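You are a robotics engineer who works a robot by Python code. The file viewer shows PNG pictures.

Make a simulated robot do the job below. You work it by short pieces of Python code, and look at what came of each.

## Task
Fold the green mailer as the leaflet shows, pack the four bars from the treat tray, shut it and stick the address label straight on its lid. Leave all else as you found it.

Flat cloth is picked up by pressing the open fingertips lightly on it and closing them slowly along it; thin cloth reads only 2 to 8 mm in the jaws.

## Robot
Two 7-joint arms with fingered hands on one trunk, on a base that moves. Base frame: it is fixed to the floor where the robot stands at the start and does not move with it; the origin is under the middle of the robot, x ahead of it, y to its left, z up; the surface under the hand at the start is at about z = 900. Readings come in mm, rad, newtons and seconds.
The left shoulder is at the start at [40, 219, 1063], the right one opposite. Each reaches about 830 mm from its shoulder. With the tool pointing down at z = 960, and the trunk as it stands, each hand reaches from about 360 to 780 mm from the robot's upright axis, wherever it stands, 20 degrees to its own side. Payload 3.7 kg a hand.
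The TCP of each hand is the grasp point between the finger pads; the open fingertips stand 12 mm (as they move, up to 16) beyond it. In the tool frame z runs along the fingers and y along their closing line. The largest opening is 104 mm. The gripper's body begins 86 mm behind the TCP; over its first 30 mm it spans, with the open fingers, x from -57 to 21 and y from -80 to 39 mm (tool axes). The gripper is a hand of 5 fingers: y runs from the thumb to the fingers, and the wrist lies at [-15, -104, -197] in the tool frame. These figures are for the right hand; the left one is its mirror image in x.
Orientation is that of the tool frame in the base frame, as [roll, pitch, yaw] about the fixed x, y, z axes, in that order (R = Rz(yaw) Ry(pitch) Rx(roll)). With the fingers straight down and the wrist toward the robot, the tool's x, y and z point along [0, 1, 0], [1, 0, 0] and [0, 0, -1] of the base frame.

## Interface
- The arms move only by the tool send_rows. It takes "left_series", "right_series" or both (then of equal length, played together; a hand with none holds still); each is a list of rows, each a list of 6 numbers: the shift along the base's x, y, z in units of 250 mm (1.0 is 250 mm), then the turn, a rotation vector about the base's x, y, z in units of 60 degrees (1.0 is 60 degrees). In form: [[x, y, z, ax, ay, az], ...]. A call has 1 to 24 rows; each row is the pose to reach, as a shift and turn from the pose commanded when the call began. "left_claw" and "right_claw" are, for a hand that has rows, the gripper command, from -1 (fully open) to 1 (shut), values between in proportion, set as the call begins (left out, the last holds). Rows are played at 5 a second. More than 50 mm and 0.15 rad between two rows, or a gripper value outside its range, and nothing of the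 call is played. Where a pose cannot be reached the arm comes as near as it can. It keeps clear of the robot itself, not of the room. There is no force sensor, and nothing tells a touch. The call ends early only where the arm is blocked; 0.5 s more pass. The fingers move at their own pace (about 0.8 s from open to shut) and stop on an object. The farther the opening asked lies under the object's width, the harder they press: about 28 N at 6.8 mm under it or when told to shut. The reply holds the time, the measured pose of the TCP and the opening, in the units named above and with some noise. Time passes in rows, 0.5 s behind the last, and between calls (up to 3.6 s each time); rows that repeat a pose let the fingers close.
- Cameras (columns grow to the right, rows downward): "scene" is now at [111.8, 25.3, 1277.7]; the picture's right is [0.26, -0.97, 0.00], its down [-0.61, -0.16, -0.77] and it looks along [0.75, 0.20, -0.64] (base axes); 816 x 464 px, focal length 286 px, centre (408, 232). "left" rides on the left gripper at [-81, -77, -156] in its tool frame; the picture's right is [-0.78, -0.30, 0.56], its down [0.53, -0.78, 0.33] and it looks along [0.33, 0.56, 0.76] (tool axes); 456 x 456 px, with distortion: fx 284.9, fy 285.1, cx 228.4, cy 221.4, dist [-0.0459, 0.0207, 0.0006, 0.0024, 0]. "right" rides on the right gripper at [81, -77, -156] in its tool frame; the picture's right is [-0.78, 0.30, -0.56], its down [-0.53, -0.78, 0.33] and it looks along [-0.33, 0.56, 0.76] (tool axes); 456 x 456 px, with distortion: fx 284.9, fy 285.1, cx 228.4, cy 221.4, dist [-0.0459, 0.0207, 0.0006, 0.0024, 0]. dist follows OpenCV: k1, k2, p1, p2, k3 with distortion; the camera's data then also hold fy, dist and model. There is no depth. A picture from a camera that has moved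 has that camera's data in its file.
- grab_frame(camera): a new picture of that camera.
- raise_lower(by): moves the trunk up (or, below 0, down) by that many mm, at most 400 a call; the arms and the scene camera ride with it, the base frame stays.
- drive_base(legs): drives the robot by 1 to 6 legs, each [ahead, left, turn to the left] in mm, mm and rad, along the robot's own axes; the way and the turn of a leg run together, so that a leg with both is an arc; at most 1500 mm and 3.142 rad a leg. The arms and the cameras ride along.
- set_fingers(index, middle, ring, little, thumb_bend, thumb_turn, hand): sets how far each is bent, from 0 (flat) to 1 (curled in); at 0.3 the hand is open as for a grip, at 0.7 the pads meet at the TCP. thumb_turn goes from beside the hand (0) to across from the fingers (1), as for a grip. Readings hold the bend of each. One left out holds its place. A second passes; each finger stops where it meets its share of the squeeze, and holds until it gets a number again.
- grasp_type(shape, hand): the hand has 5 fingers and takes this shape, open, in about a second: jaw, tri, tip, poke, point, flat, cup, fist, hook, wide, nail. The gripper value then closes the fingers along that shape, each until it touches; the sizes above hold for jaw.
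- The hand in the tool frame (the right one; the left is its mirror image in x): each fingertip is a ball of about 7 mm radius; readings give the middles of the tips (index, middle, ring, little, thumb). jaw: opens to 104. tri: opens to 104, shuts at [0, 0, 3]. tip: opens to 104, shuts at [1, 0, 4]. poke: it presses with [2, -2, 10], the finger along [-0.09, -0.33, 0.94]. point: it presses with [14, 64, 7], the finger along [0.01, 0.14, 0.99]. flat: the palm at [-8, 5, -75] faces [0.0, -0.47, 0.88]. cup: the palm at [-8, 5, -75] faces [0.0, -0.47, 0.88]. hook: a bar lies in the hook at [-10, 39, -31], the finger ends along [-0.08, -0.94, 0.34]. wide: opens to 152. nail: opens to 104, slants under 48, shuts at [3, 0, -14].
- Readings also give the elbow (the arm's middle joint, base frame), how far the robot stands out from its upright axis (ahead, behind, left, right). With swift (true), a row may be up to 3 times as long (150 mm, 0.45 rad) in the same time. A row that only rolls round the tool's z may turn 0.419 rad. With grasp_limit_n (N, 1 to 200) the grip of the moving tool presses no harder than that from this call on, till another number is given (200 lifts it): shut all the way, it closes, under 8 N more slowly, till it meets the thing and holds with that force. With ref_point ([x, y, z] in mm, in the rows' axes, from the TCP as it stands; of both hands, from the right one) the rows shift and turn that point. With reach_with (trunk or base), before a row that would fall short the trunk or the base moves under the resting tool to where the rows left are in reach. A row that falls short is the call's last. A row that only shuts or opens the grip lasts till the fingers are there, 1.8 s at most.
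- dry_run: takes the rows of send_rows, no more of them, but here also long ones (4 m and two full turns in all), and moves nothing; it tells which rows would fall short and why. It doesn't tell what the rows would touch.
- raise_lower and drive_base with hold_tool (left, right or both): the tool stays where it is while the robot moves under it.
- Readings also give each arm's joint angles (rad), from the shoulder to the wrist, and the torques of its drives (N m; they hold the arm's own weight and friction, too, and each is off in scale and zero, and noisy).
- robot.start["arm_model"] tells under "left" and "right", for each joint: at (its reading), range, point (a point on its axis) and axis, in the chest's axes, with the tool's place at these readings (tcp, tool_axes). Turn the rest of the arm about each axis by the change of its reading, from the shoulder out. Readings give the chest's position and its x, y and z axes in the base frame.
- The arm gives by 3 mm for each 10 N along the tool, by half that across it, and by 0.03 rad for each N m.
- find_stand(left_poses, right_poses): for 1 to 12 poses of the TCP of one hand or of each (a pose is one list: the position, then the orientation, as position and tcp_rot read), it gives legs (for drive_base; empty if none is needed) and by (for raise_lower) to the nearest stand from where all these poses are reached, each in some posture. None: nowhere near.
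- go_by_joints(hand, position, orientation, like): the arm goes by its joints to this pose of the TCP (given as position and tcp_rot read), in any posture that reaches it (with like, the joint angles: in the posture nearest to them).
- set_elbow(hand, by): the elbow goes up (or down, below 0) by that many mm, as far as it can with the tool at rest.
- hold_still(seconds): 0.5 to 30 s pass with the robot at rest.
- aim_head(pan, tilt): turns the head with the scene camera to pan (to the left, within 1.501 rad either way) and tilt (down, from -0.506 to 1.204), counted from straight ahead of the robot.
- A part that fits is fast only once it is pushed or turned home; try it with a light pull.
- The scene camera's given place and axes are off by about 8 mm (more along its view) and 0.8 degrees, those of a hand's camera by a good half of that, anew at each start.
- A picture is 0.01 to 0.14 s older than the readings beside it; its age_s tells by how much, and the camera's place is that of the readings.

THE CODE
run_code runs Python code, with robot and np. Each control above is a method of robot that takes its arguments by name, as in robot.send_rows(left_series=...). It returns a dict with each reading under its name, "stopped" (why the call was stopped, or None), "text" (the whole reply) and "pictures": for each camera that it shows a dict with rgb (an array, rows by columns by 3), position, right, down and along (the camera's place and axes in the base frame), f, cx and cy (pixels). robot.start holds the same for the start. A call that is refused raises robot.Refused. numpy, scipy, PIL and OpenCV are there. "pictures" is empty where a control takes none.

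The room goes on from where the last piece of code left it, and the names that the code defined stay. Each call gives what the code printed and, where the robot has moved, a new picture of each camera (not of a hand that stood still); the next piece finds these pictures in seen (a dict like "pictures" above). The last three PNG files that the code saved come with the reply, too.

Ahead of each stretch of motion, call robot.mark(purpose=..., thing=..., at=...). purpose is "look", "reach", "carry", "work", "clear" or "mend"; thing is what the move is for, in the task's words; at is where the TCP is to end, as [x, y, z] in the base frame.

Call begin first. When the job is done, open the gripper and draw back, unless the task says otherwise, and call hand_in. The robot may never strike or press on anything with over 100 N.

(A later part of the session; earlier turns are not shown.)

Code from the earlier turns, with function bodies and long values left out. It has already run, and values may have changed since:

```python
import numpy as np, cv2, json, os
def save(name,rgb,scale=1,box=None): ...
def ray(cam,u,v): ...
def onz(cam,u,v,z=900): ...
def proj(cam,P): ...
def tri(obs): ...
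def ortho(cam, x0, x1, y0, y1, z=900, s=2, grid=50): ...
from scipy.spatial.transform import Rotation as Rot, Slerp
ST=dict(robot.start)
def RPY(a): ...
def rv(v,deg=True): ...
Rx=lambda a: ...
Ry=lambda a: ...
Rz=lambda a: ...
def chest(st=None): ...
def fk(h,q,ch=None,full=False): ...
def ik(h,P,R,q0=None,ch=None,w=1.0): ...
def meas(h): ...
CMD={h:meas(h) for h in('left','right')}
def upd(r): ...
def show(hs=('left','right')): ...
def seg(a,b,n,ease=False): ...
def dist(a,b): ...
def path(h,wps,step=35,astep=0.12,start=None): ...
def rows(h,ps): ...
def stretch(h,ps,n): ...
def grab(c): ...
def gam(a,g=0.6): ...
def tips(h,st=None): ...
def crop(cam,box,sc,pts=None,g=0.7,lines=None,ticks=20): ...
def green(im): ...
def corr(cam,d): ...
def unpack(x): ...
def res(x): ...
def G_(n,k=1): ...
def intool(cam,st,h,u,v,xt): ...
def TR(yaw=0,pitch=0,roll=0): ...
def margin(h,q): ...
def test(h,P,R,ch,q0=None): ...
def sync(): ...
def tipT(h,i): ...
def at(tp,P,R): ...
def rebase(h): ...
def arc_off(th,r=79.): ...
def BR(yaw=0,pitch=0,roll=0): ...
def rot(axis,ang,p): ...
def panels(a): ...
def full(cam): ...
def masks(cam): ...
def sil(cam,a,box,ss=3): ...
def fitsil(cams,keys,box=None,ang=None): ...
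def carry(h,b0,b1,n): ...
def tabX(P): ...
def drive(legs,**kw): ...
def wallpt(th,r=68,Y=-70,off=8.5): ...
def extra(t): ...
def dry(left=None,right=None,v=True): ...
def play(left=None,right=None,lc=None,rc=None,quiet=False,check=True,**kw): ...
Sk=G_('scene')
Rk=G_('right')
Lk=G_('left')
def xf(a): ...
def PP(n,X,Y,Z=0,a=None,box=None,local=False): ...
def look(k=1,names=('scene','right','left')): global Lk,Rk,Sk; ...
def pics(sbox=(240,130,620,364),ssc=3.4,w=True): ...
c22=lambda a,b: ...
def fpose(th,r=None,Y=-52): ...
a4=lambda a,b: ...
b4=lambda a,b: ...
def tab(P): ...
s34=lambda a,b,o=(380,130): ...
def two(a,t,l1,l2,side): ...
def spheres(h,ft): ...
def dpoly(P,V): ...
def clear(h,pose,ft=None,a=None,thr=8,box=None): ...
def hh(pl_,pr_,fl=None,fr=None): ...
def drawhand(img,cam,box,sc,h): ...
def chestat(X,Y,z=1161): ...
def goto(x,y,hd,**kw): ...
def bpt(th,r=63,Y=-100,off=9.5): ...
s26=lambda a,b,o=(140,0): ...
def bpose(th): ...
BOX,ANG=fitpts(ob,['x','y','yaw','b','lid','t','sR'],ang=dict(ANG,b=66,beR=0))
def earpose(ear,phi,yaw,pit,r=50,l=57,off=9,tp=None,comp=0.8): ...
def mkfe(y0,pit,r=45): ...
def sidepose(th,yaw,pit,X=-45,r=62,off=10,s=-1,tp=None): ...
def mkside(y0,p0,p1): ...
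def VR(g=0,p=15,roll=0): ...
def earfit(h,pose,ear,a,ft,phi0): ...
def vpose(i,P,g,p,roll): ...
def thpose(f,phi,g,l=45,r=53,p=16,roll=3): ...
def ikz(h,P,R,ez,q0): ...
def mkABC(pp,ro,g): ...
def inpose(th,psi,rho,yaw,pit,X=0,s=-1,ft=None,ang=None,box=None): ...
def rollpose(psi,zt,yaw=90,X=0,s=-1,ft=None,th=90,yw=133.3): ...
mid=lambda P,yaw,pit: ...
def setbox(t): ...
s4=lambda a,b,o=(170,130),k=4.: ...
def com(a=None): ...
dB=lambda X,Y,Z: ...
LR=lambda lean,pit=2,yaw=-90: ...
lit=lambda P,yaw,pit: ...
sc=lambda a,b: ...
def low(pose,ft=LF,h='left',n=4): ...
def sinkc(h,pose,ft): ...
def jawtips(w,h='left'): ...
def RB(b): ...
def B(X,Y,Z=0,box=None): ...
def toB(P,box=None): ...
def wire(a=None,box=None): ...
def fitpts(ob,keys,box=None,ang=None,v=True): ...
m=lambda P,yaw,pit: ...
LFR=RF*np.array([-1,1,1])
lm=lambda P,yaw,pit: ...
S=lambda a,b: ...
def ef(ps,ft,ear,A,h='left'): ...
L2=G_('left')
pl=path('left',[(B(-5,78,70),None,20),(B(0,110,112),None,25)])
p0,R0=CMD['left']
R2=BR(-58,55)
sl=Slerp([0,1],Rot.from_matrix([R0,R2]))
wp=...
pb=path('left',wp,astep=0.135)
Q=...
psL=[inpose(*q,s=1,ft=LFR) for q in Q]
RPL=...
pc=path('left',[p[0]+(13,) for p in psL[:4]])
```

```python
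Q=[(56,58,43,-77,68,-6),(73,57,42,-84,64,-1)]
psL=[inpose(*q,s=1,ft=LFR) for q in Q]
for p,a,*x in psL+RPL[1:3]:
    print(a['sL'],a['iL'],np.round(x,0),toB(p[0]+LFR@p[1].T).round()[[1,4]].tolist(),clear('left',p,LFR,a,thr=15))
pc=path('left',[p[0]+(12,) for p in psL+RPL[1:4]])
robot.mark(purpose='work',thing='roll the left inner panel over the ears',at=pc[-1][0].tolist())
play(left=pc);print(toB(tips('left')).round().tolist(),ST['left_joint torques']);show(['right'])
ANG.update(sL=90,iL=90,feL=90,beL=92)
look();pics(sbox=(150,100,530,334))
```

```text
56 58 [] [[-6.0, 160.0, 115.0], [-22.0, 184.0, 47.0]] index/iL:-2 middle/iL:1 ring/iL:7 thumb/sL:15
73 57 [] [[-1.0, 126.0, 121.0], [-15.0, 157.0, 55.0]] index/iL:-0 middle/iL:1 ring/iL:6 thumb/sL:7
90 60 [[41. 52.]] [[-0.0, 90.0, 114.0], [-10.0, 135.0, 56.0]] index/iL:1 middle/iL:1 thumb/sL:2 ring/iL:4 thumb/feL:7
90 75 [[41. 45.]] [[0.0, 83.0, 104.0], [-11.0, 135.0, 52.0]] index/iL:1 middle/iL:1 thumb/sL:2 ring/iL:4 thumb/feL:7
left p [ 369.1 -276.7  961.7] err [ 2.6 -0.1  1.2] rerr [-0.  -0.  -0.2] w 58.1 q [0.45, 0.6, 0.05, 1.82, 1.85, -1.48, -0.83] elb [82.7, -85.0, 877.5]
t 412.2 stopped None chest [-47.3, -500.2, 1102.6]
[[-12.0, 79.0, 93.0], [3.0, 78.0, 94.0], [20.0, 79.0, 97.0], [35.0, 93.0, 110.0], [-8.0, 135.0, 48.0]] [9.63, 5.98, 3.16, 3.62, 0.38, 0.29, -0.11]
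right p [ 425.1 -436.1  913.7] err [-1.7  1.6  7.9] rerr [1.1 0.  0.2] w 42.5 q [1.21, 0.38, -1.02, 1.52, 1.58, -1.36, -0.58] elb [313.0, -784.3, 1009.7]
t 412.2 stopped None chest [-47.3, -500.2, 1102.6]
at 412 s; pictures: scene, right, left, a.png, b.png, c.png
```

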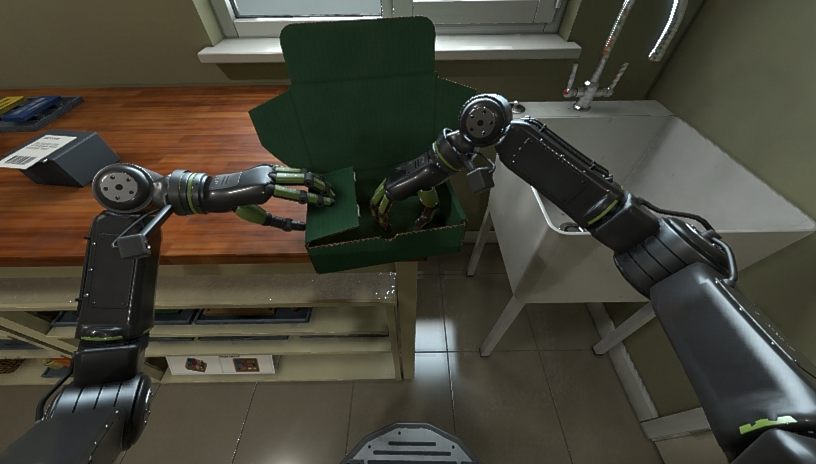

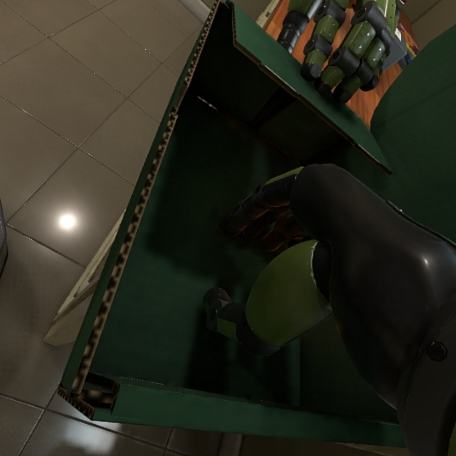

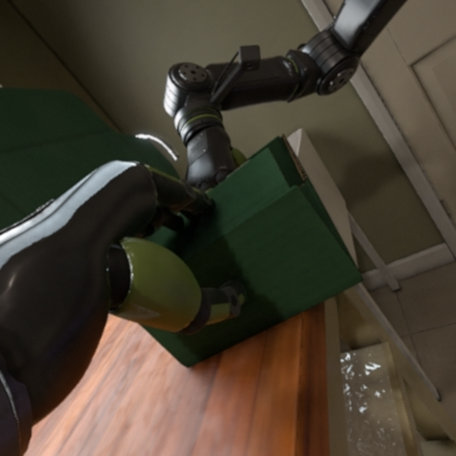

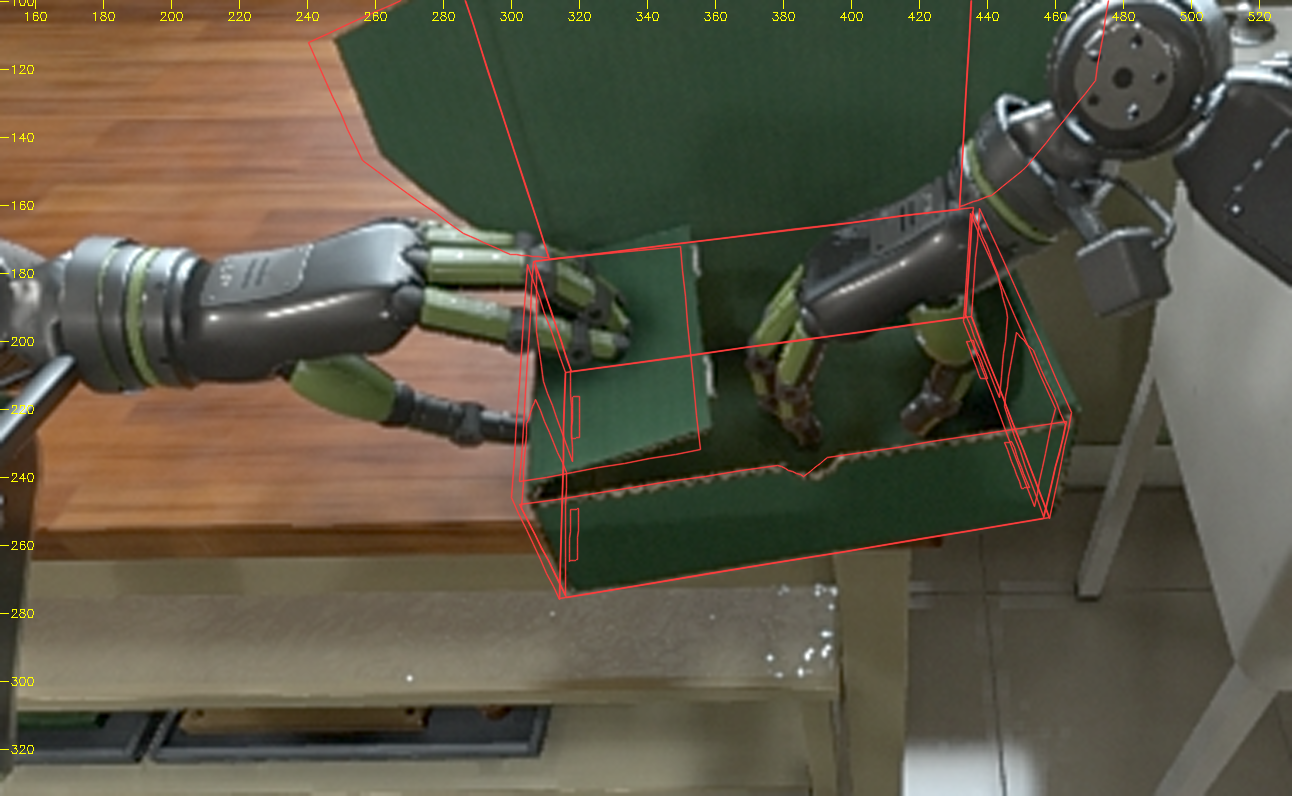

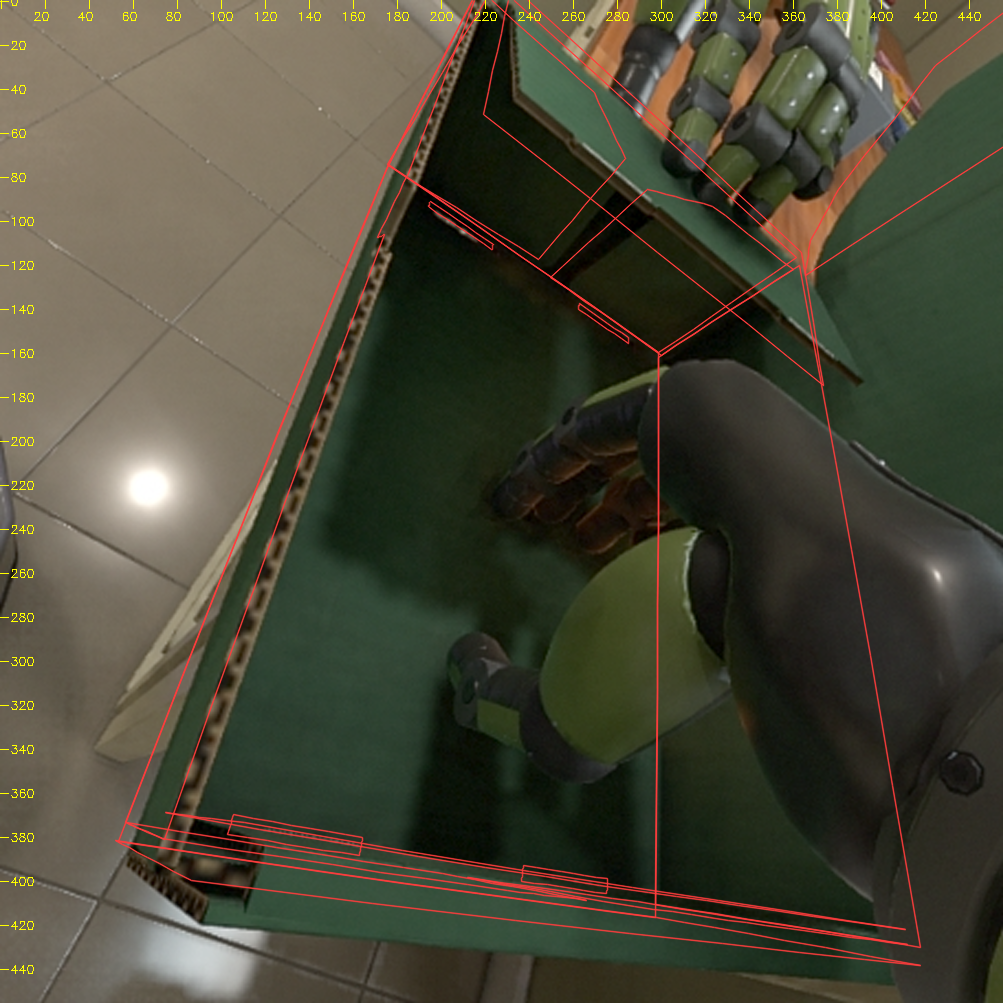

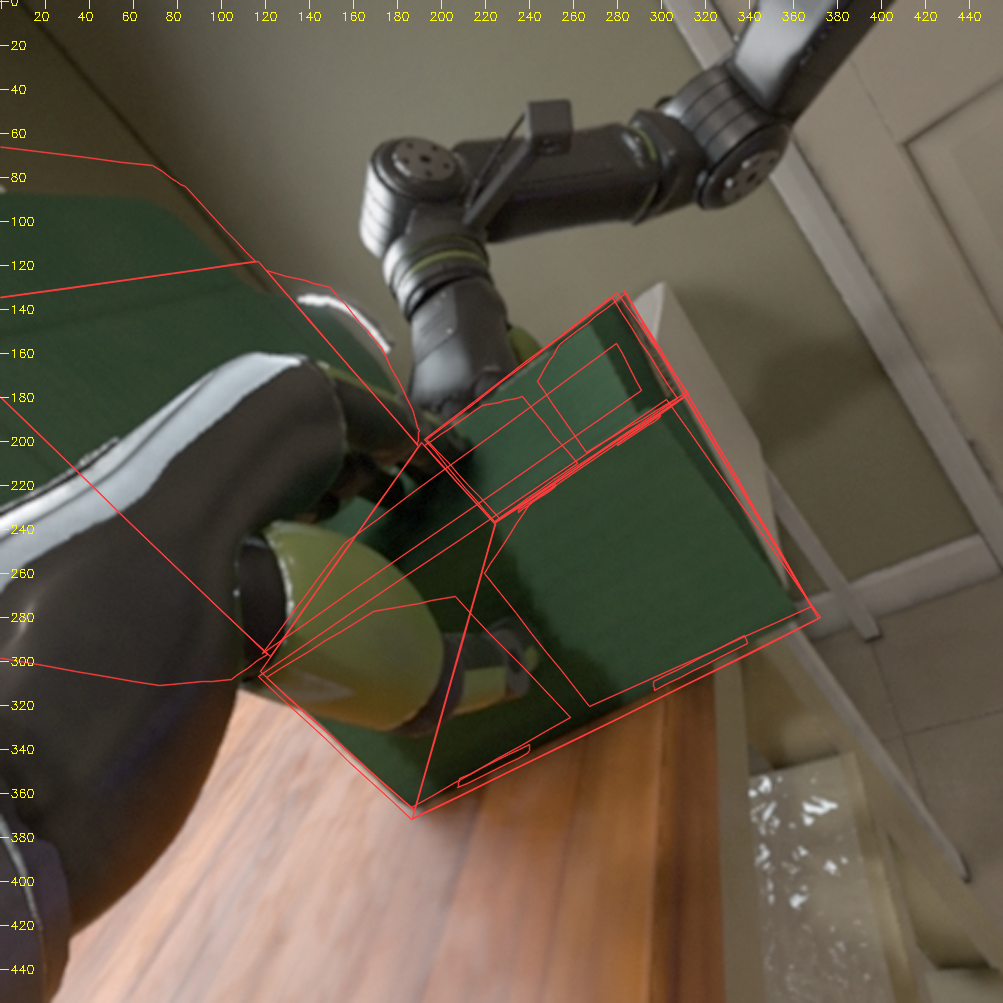

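```python
BOX['c']=BOX['c']+dB(2,-3,0)
RPL=[rollpose(*q,yaw=-90,s=1,ft=LFR,yw=133.5) for q in[(105,42),(120,37),(130,32)]]
pc=path('left',[p[0]+(10,) for p in RPL])
print(hh(pc[-1],meas('right'),LFR))
play(left=pc,quiet=True)
upd(robot.set_fingers(index=0.48,middle=0.48,ring=0.48,little=0.48,hand='left'))
show();print(toB(tips('left')).round().tolist(),ST['left_joint torques'],ST['left_bend'])
ANG.update(iL=150,beL=90)
look();pics(sbox=(200,100,500,300),ssc=4.2)
```

```text
('ring', 'middleP', 31)
left p [ 372.7 -284.9  939.1] err [ 1.6 -0.6 -0.8] rerr [ 0.2 -0.1 -0.3] w 54.5 q [0.72, 0.67, -0.27, 1.86, 1.58, -1.62, -0.6] elb [128.3, -69.7, 928.6]
right p [ 426.5 -436.4  913.6] err [-0.3  1.3  7.8] rerr [1.3 0.2 0.4] w 49.0 q [1.21, 0.38, -1.02, 1.52, 1.58, -1.36, -0.58] elb [313.0, -784.3, 1009.7]
t 415.2 stopped None chest [-45.2, -500.7, 1103.5]
[[-15.0, 65.0, 44.0], [1.0, 77.0, 41.0], [17.0, 82.0, 46.0], [32.0, 83.0, 57.0], [-9.0, 133.0, 32.0]] [12.38, 5.52, 5.24, 2.59, 0.37, 0.35, -0.04] [0.33, 0.43, 0.48, 0.48, 0.65, 1.0]
at 415 s; pictures: scene, right, left, a.png, b.png, c.png
```

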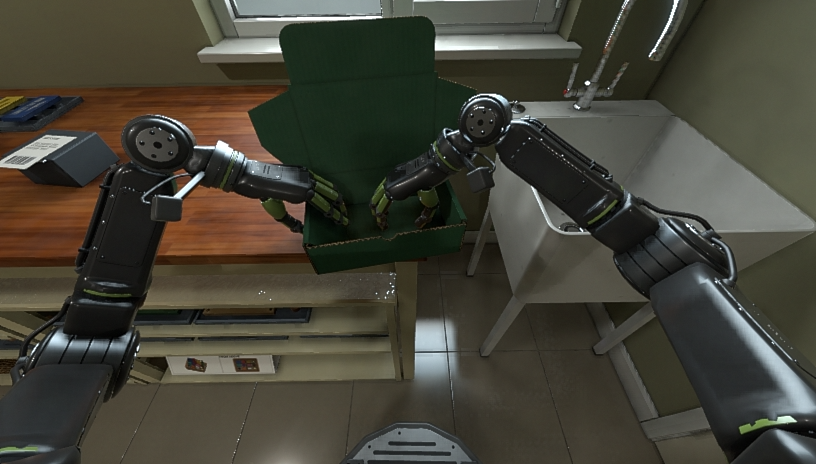

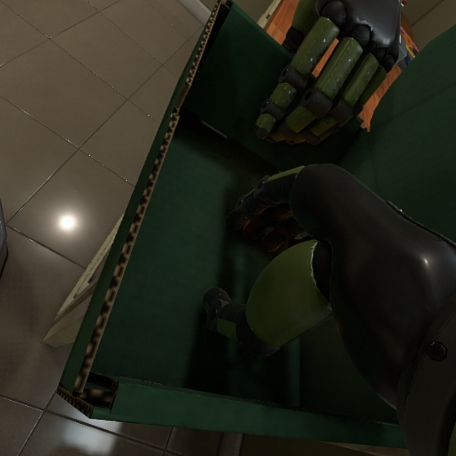

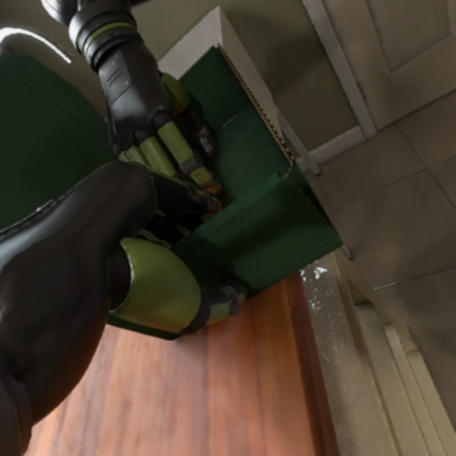

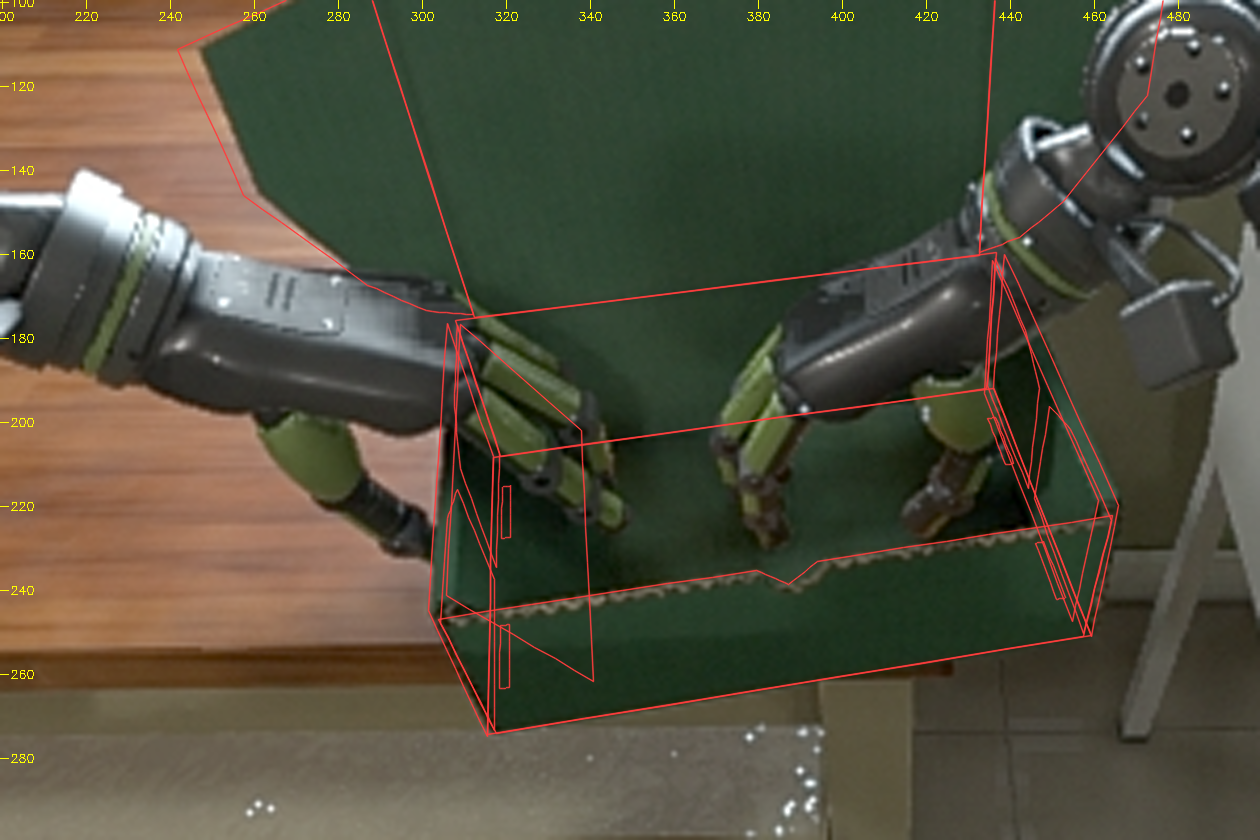

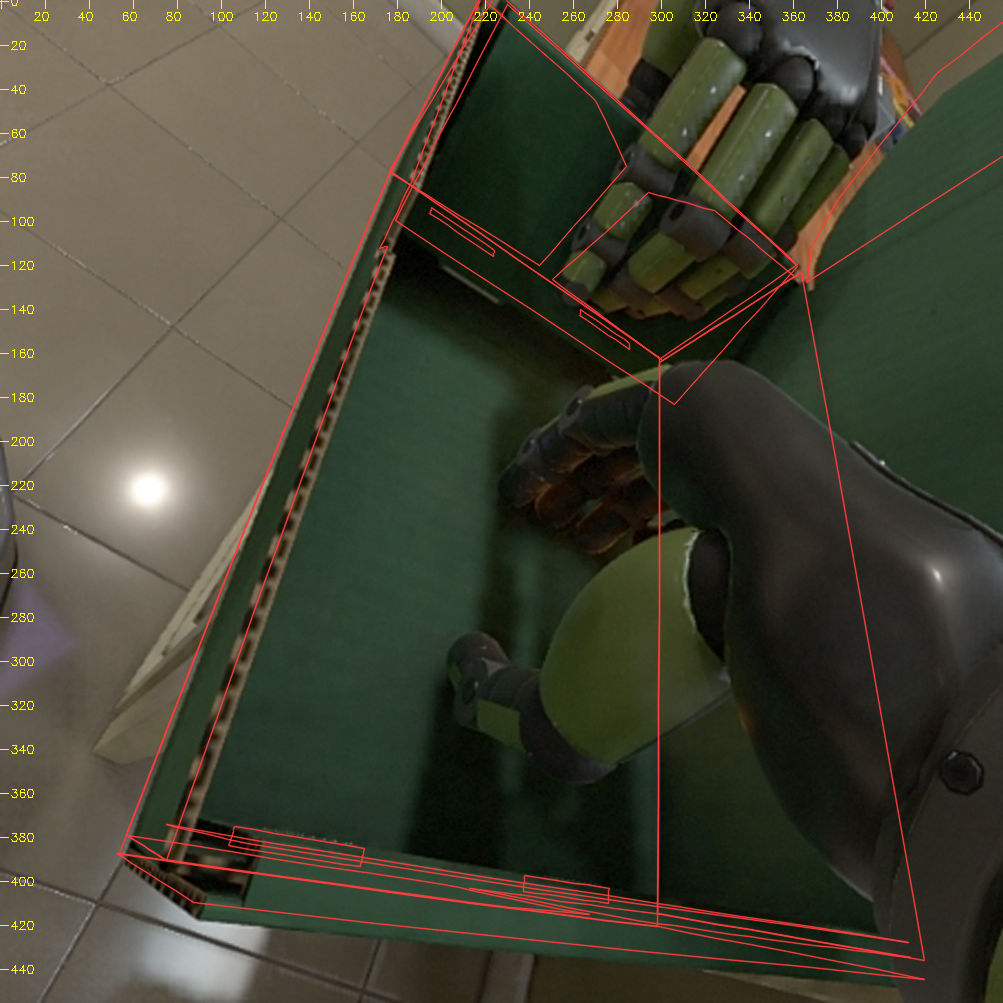

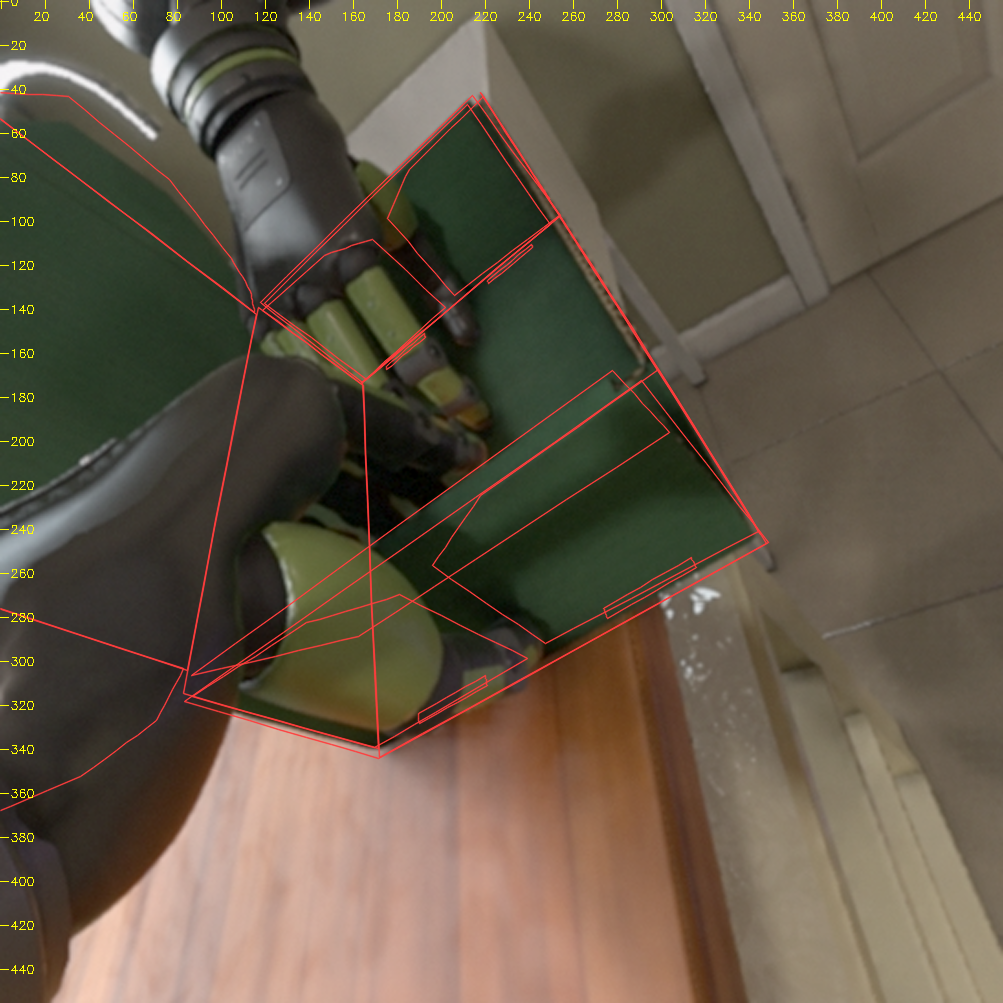

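```python
upd(robot.set_fingers(index=0.52,middle=0.52,ring=0.52,little=0.52,hand='left'))
print(toB(tips('left')).round().tolist(),ST['left_bend'])
p=at(LFR[4],B(-9,131.5,18),BR(-90,0))
play(left=path('left',[p+(5,)],astep=0.06),quiet=True)
print(toB(tips('left')).round().tolist(),ST['left_joint torques'])
upd(robot.set_fingers(index=0.76,middle=0.76,ring=0.76,little=0.76,hand='left'))
show();print(toB(tips('left')).round().tolist(),ST['left_joint torques'],ST['left_bend'])
ANG.update(iL=180)
look(2);pics(sbox=(200,100,500,300),ssc=4.2);save('b.png',crop(Rk,(160,0,400,200),5,g=0.5))
```

```text
[[-15.0, 79.0, 40.0], [4.0, 89.0, 40.0], [19.0, 85.0, 45.0], [34.0, 88.0, 56.0], [-7.0, 132.0, 32.0]] [0.45, 0.53, 0.5, 0.52, 0.65, 1.0]
[[-13.0, 88.0, 17.0], [4.0, 90.0, 18.0], [19.0, 87.0, 21.0], [34.0, 85.0, 33.0], [-7.0, 133.0, 18.0]] [12.65, 3.59, 4.56, 2.3, 0.02, 0.14, -0.05]
left p [ 373.4 -287.   920.6] err [-0.  -0.4 -2.4] rerr [ 0.4  0.4 -0.6] w 6.6 q [0.83, 0.65, -0.43, 1.86, 1.46, -1.72, -0.52] elb [150.2, -73.9, 940.9]
right p [ 427.6 -435.6  914.3] err [0.8 2.1 8.5] rerr [1.3 0.2 0.4] w 49.0 q [1.21, 0.38, -1.02, 1.52, 1.58, -1.36, -0.58] elb [313.0, -784.3, 1009.7]
t 419.3 stopped None chest [-45.2, -499.5, 1103.5]
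[[-16.0, 113.0, 21.0], [2.0, 98.0, 13.0], [17.0, 115.0, 27.0], [30.0, 116.0, 36.0], [-10.0, 134.0, 15.0]] [14.28, 4.08, 6.15, 2.51, 0.21, 0.56, 0.04] [0.73, 0.6, 0.74, 0.74, 0.63, 1.0]
at 419 s; pictures: scene, left, a.png, c.png, b.png
```

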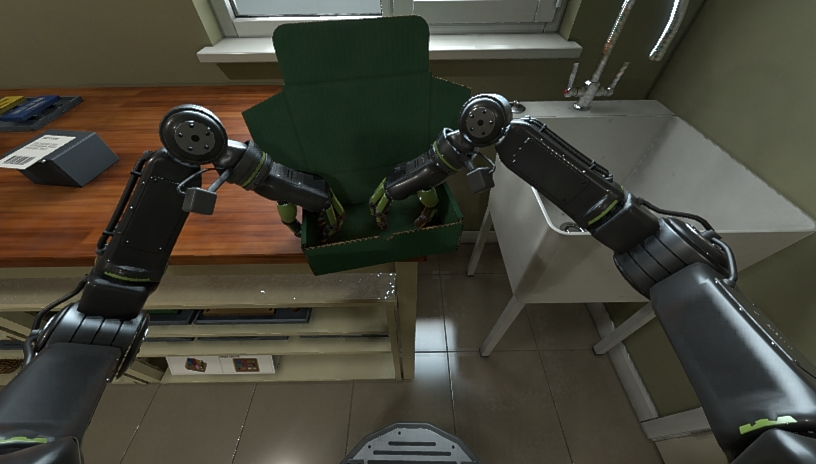

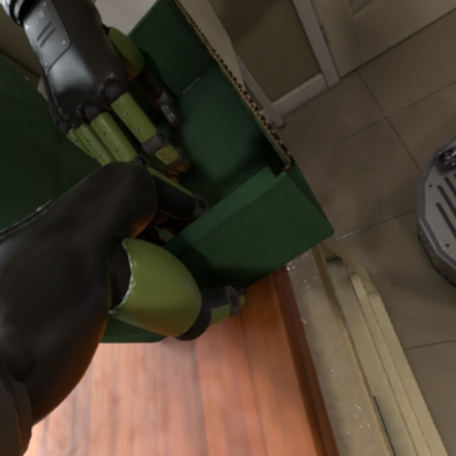

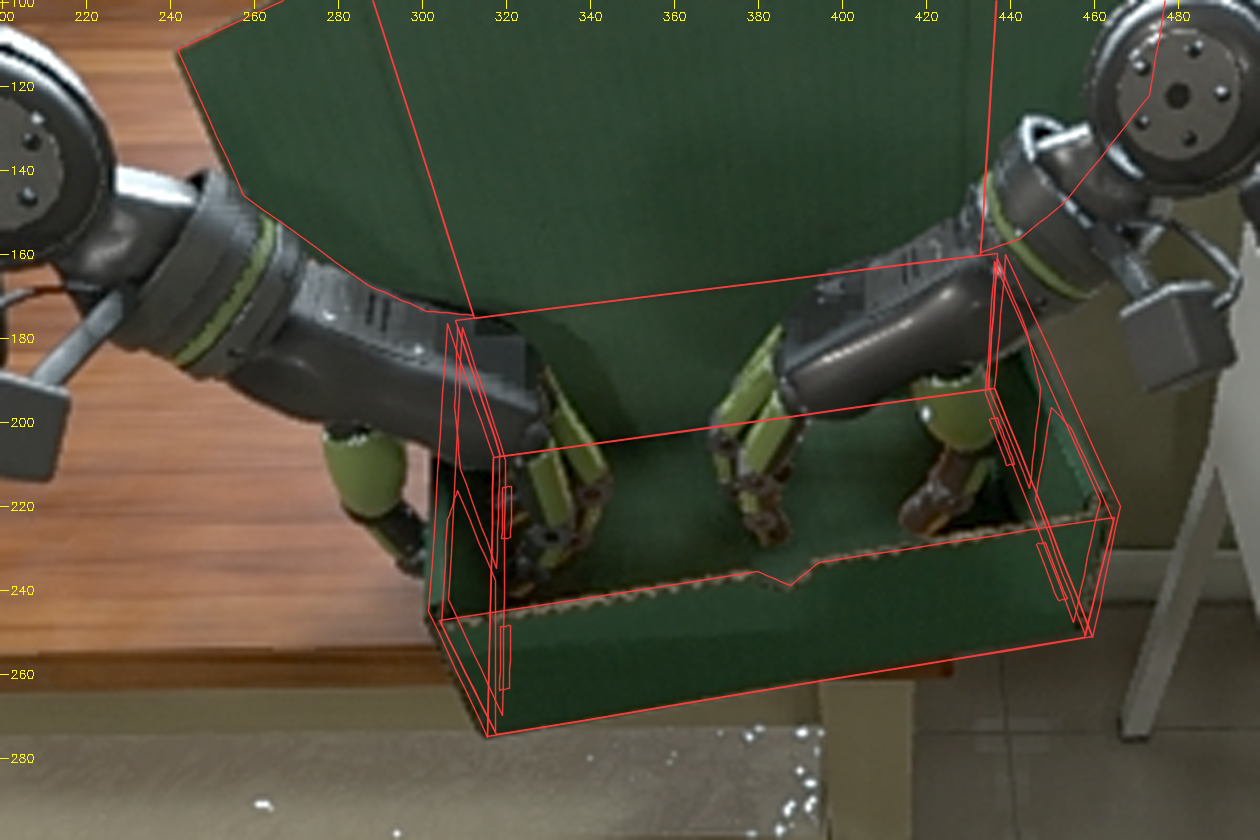

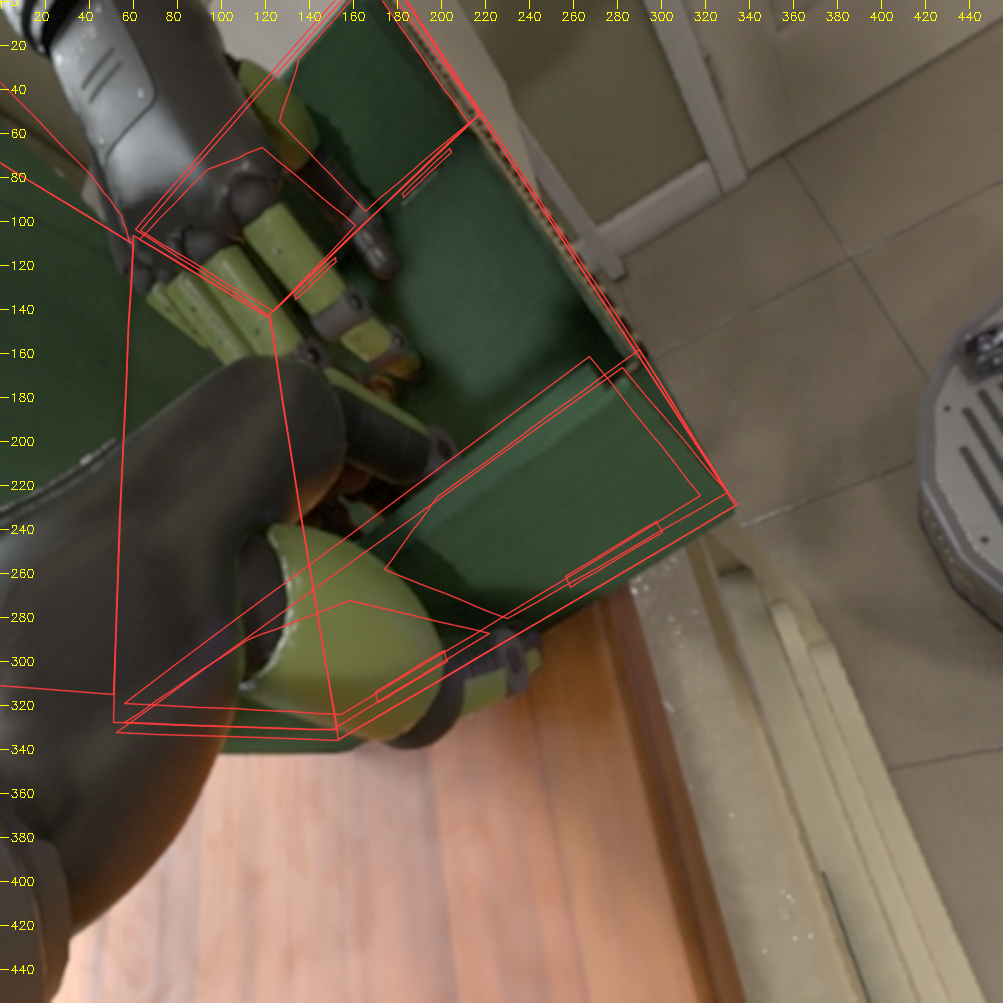

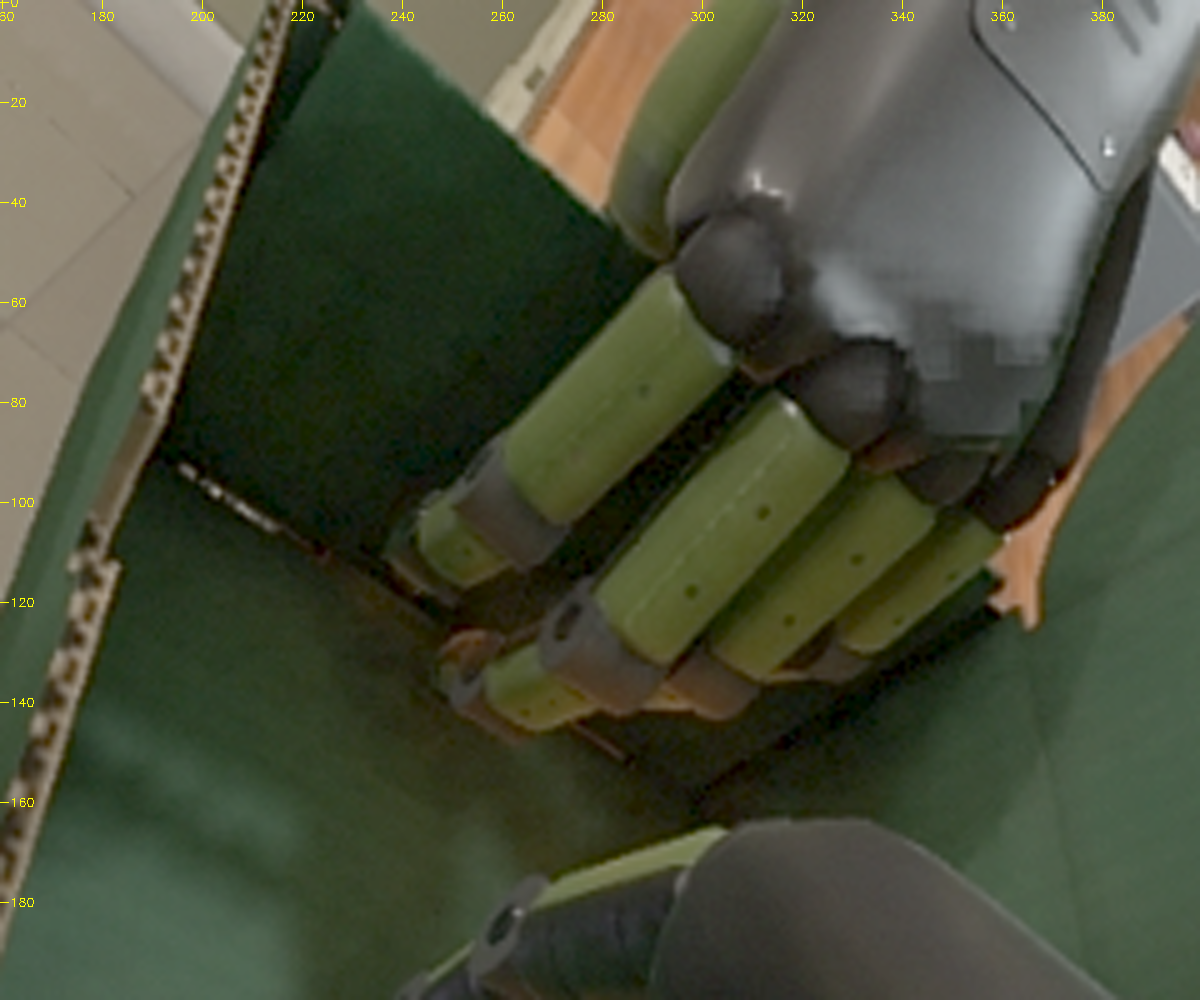

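```python
R0_=G_('right',8)
upd(robot.set_fingers(index=0.42,middle=0.42,ring=0.42,little=0.42,thumb_bend=0.55,thumb_turn=1.0,hand='left'))
print(toB(tips('left')).round().tolist())
R1_=G_('right',8)
save('b.png',np.vstack([crop(c,(180,70,310,170),8,g=0.42,ticks=10)[80:700] for c in(R0_,R1_)]))
look(3);save('c.png',crop(Lk,(120,20,260,160),7,g=0.5));save('a.png',crop(Sk,(280,150,480,290),6,g=0.55))
```

```text
[[-15.0, 75.0, 17.0], [2.0, 75.0, 17.0], [18.0, 73.0, 21.0], [31.0, 84.0, 32.0], [-8.0, 146.0, 18.0]]
at 421 s; pictures: scene, left, b.png, c.png, a.png
```

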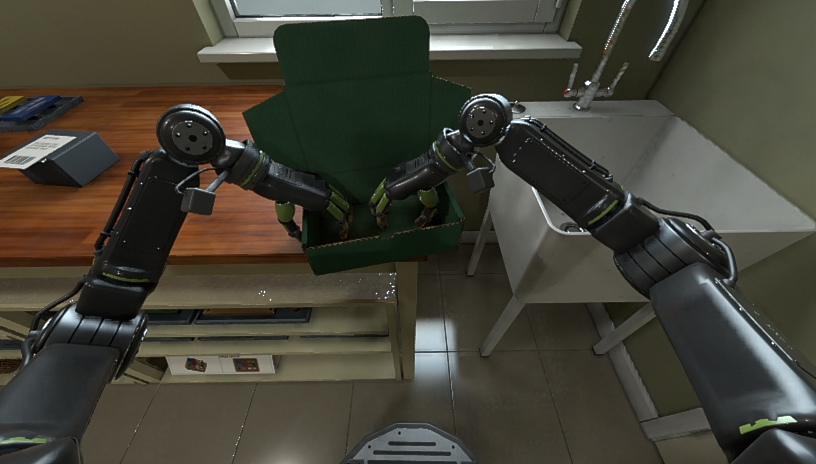

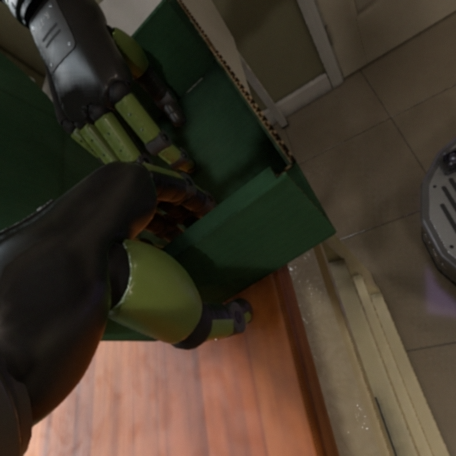

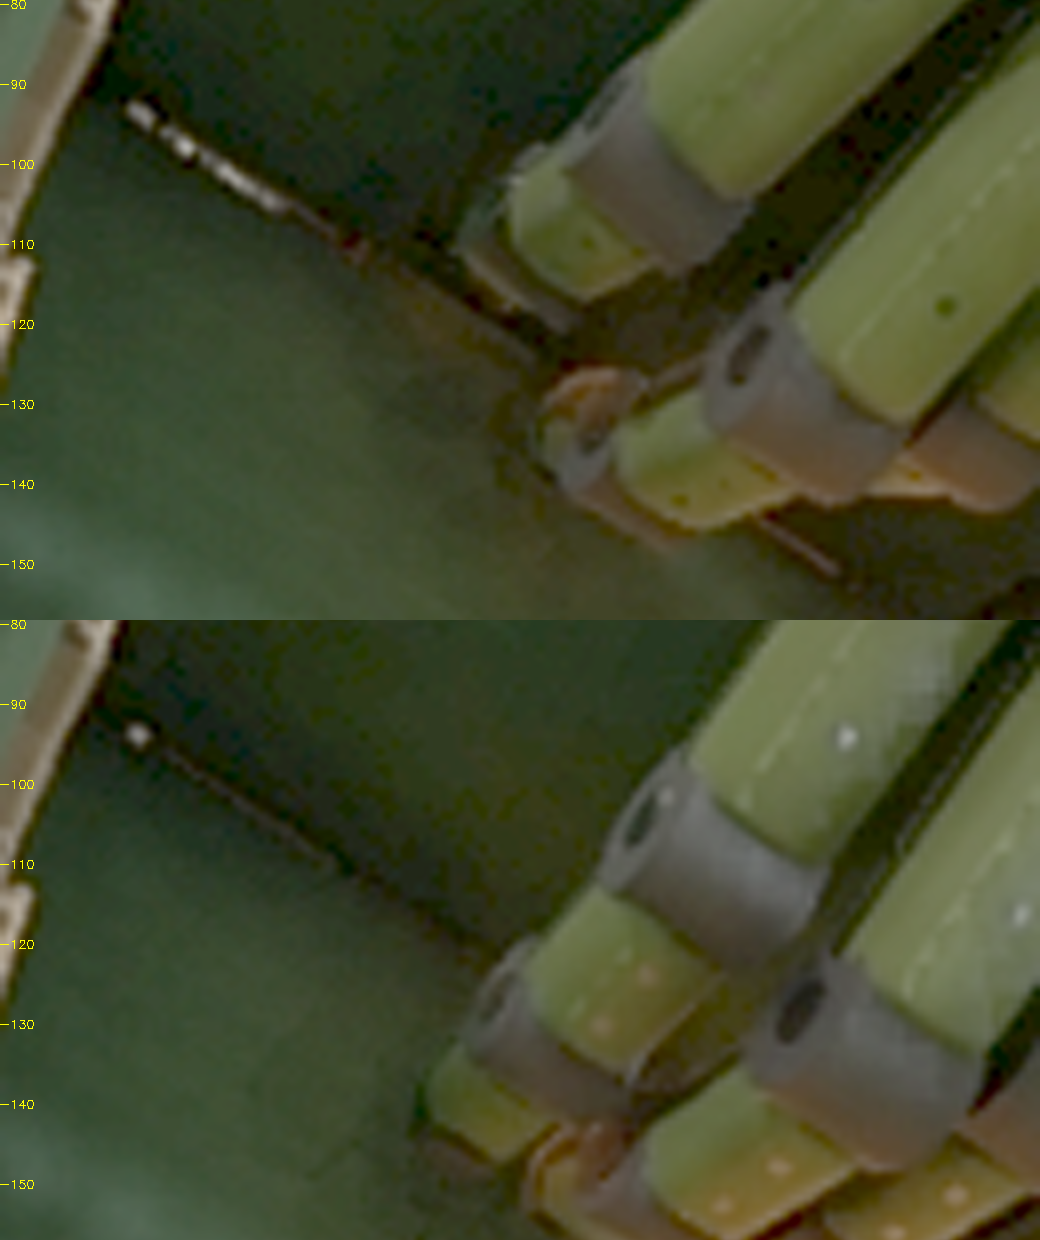

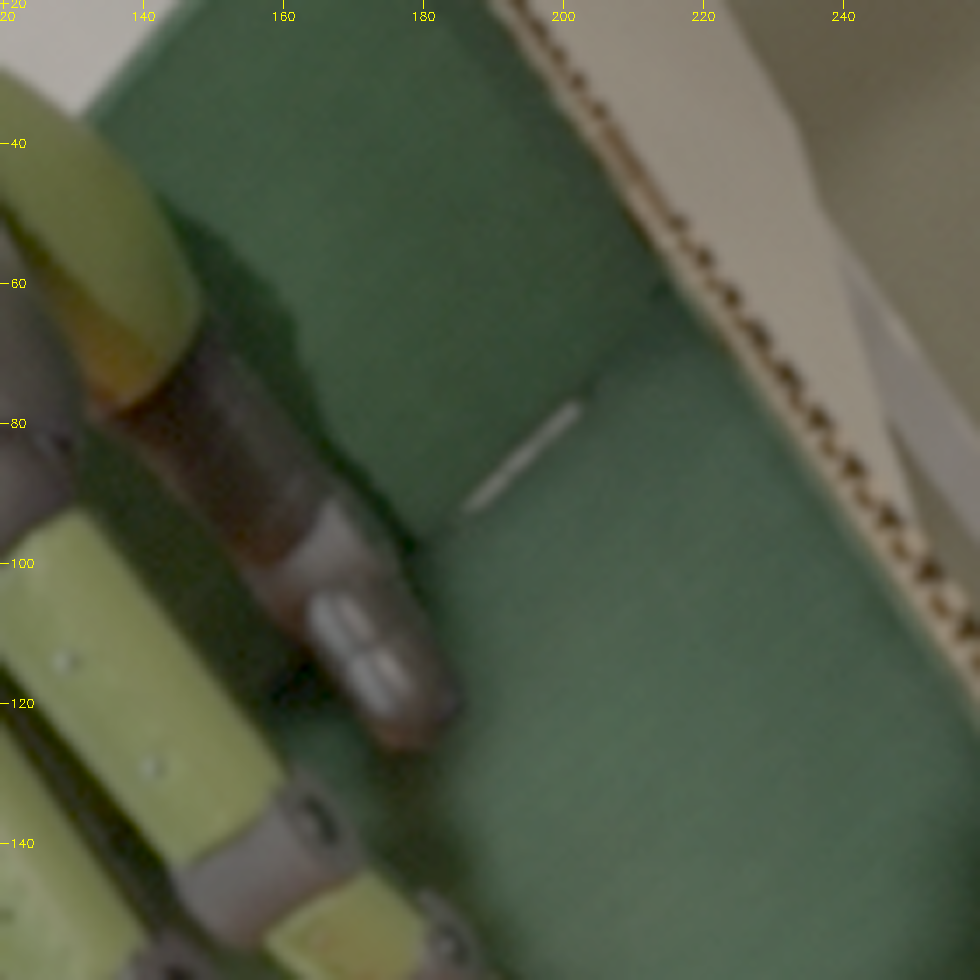

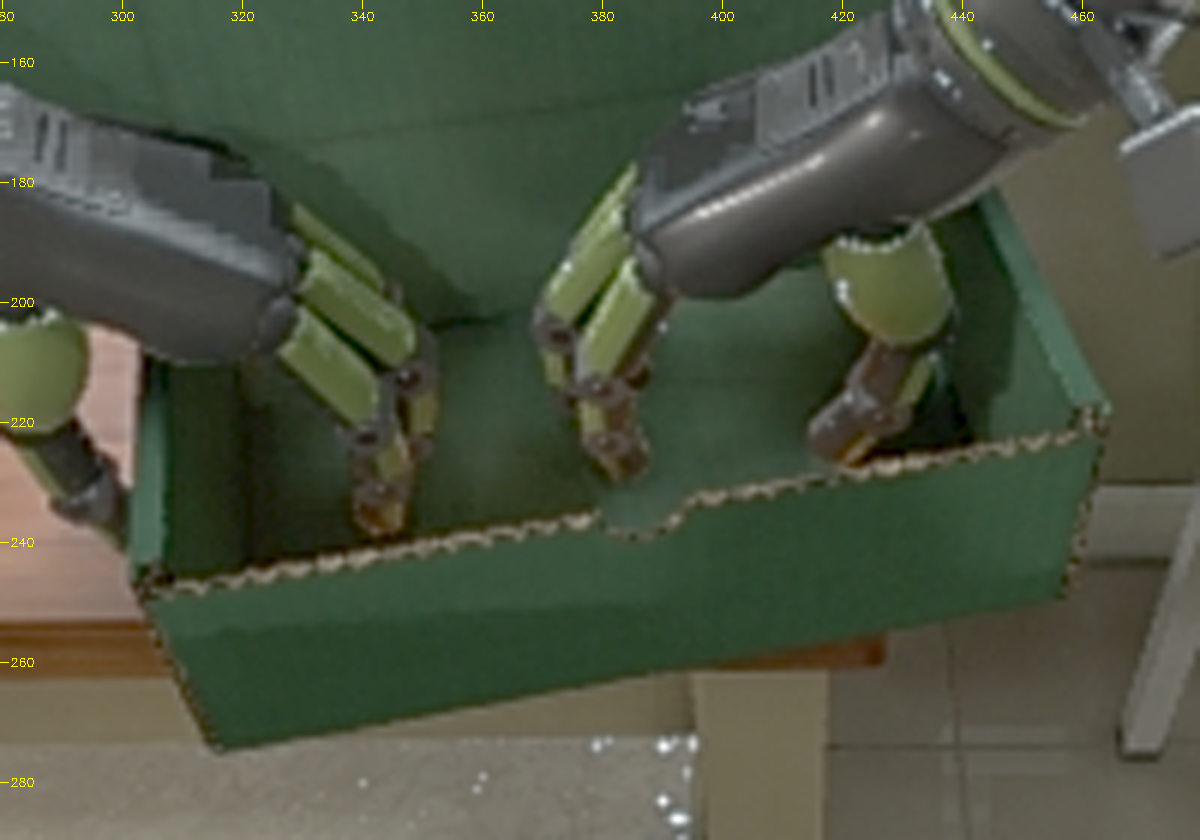

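```python
robot.mark(purpose='look',thing='treat tray and the counter beside it',at=CMD['left'][0].tolist())
upd(robot.aim_head(pan=0.85,tilt=0.45))
S5=G_('scene',6);save('a.png',crop(S5,(0,0,816,464),1.5,g=0.75));save('b.png',crop(S5,(280,100,560,260),4.6,g=0.75))
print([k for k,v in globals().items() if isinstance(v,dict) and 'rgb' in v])
```

```text
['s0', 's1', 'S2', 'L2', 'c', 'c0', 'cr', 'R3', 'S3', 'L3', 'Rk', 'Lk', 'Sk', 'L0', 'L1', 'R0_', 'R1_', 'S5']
at 422 s; pictures: scene, a.png, b.png
```

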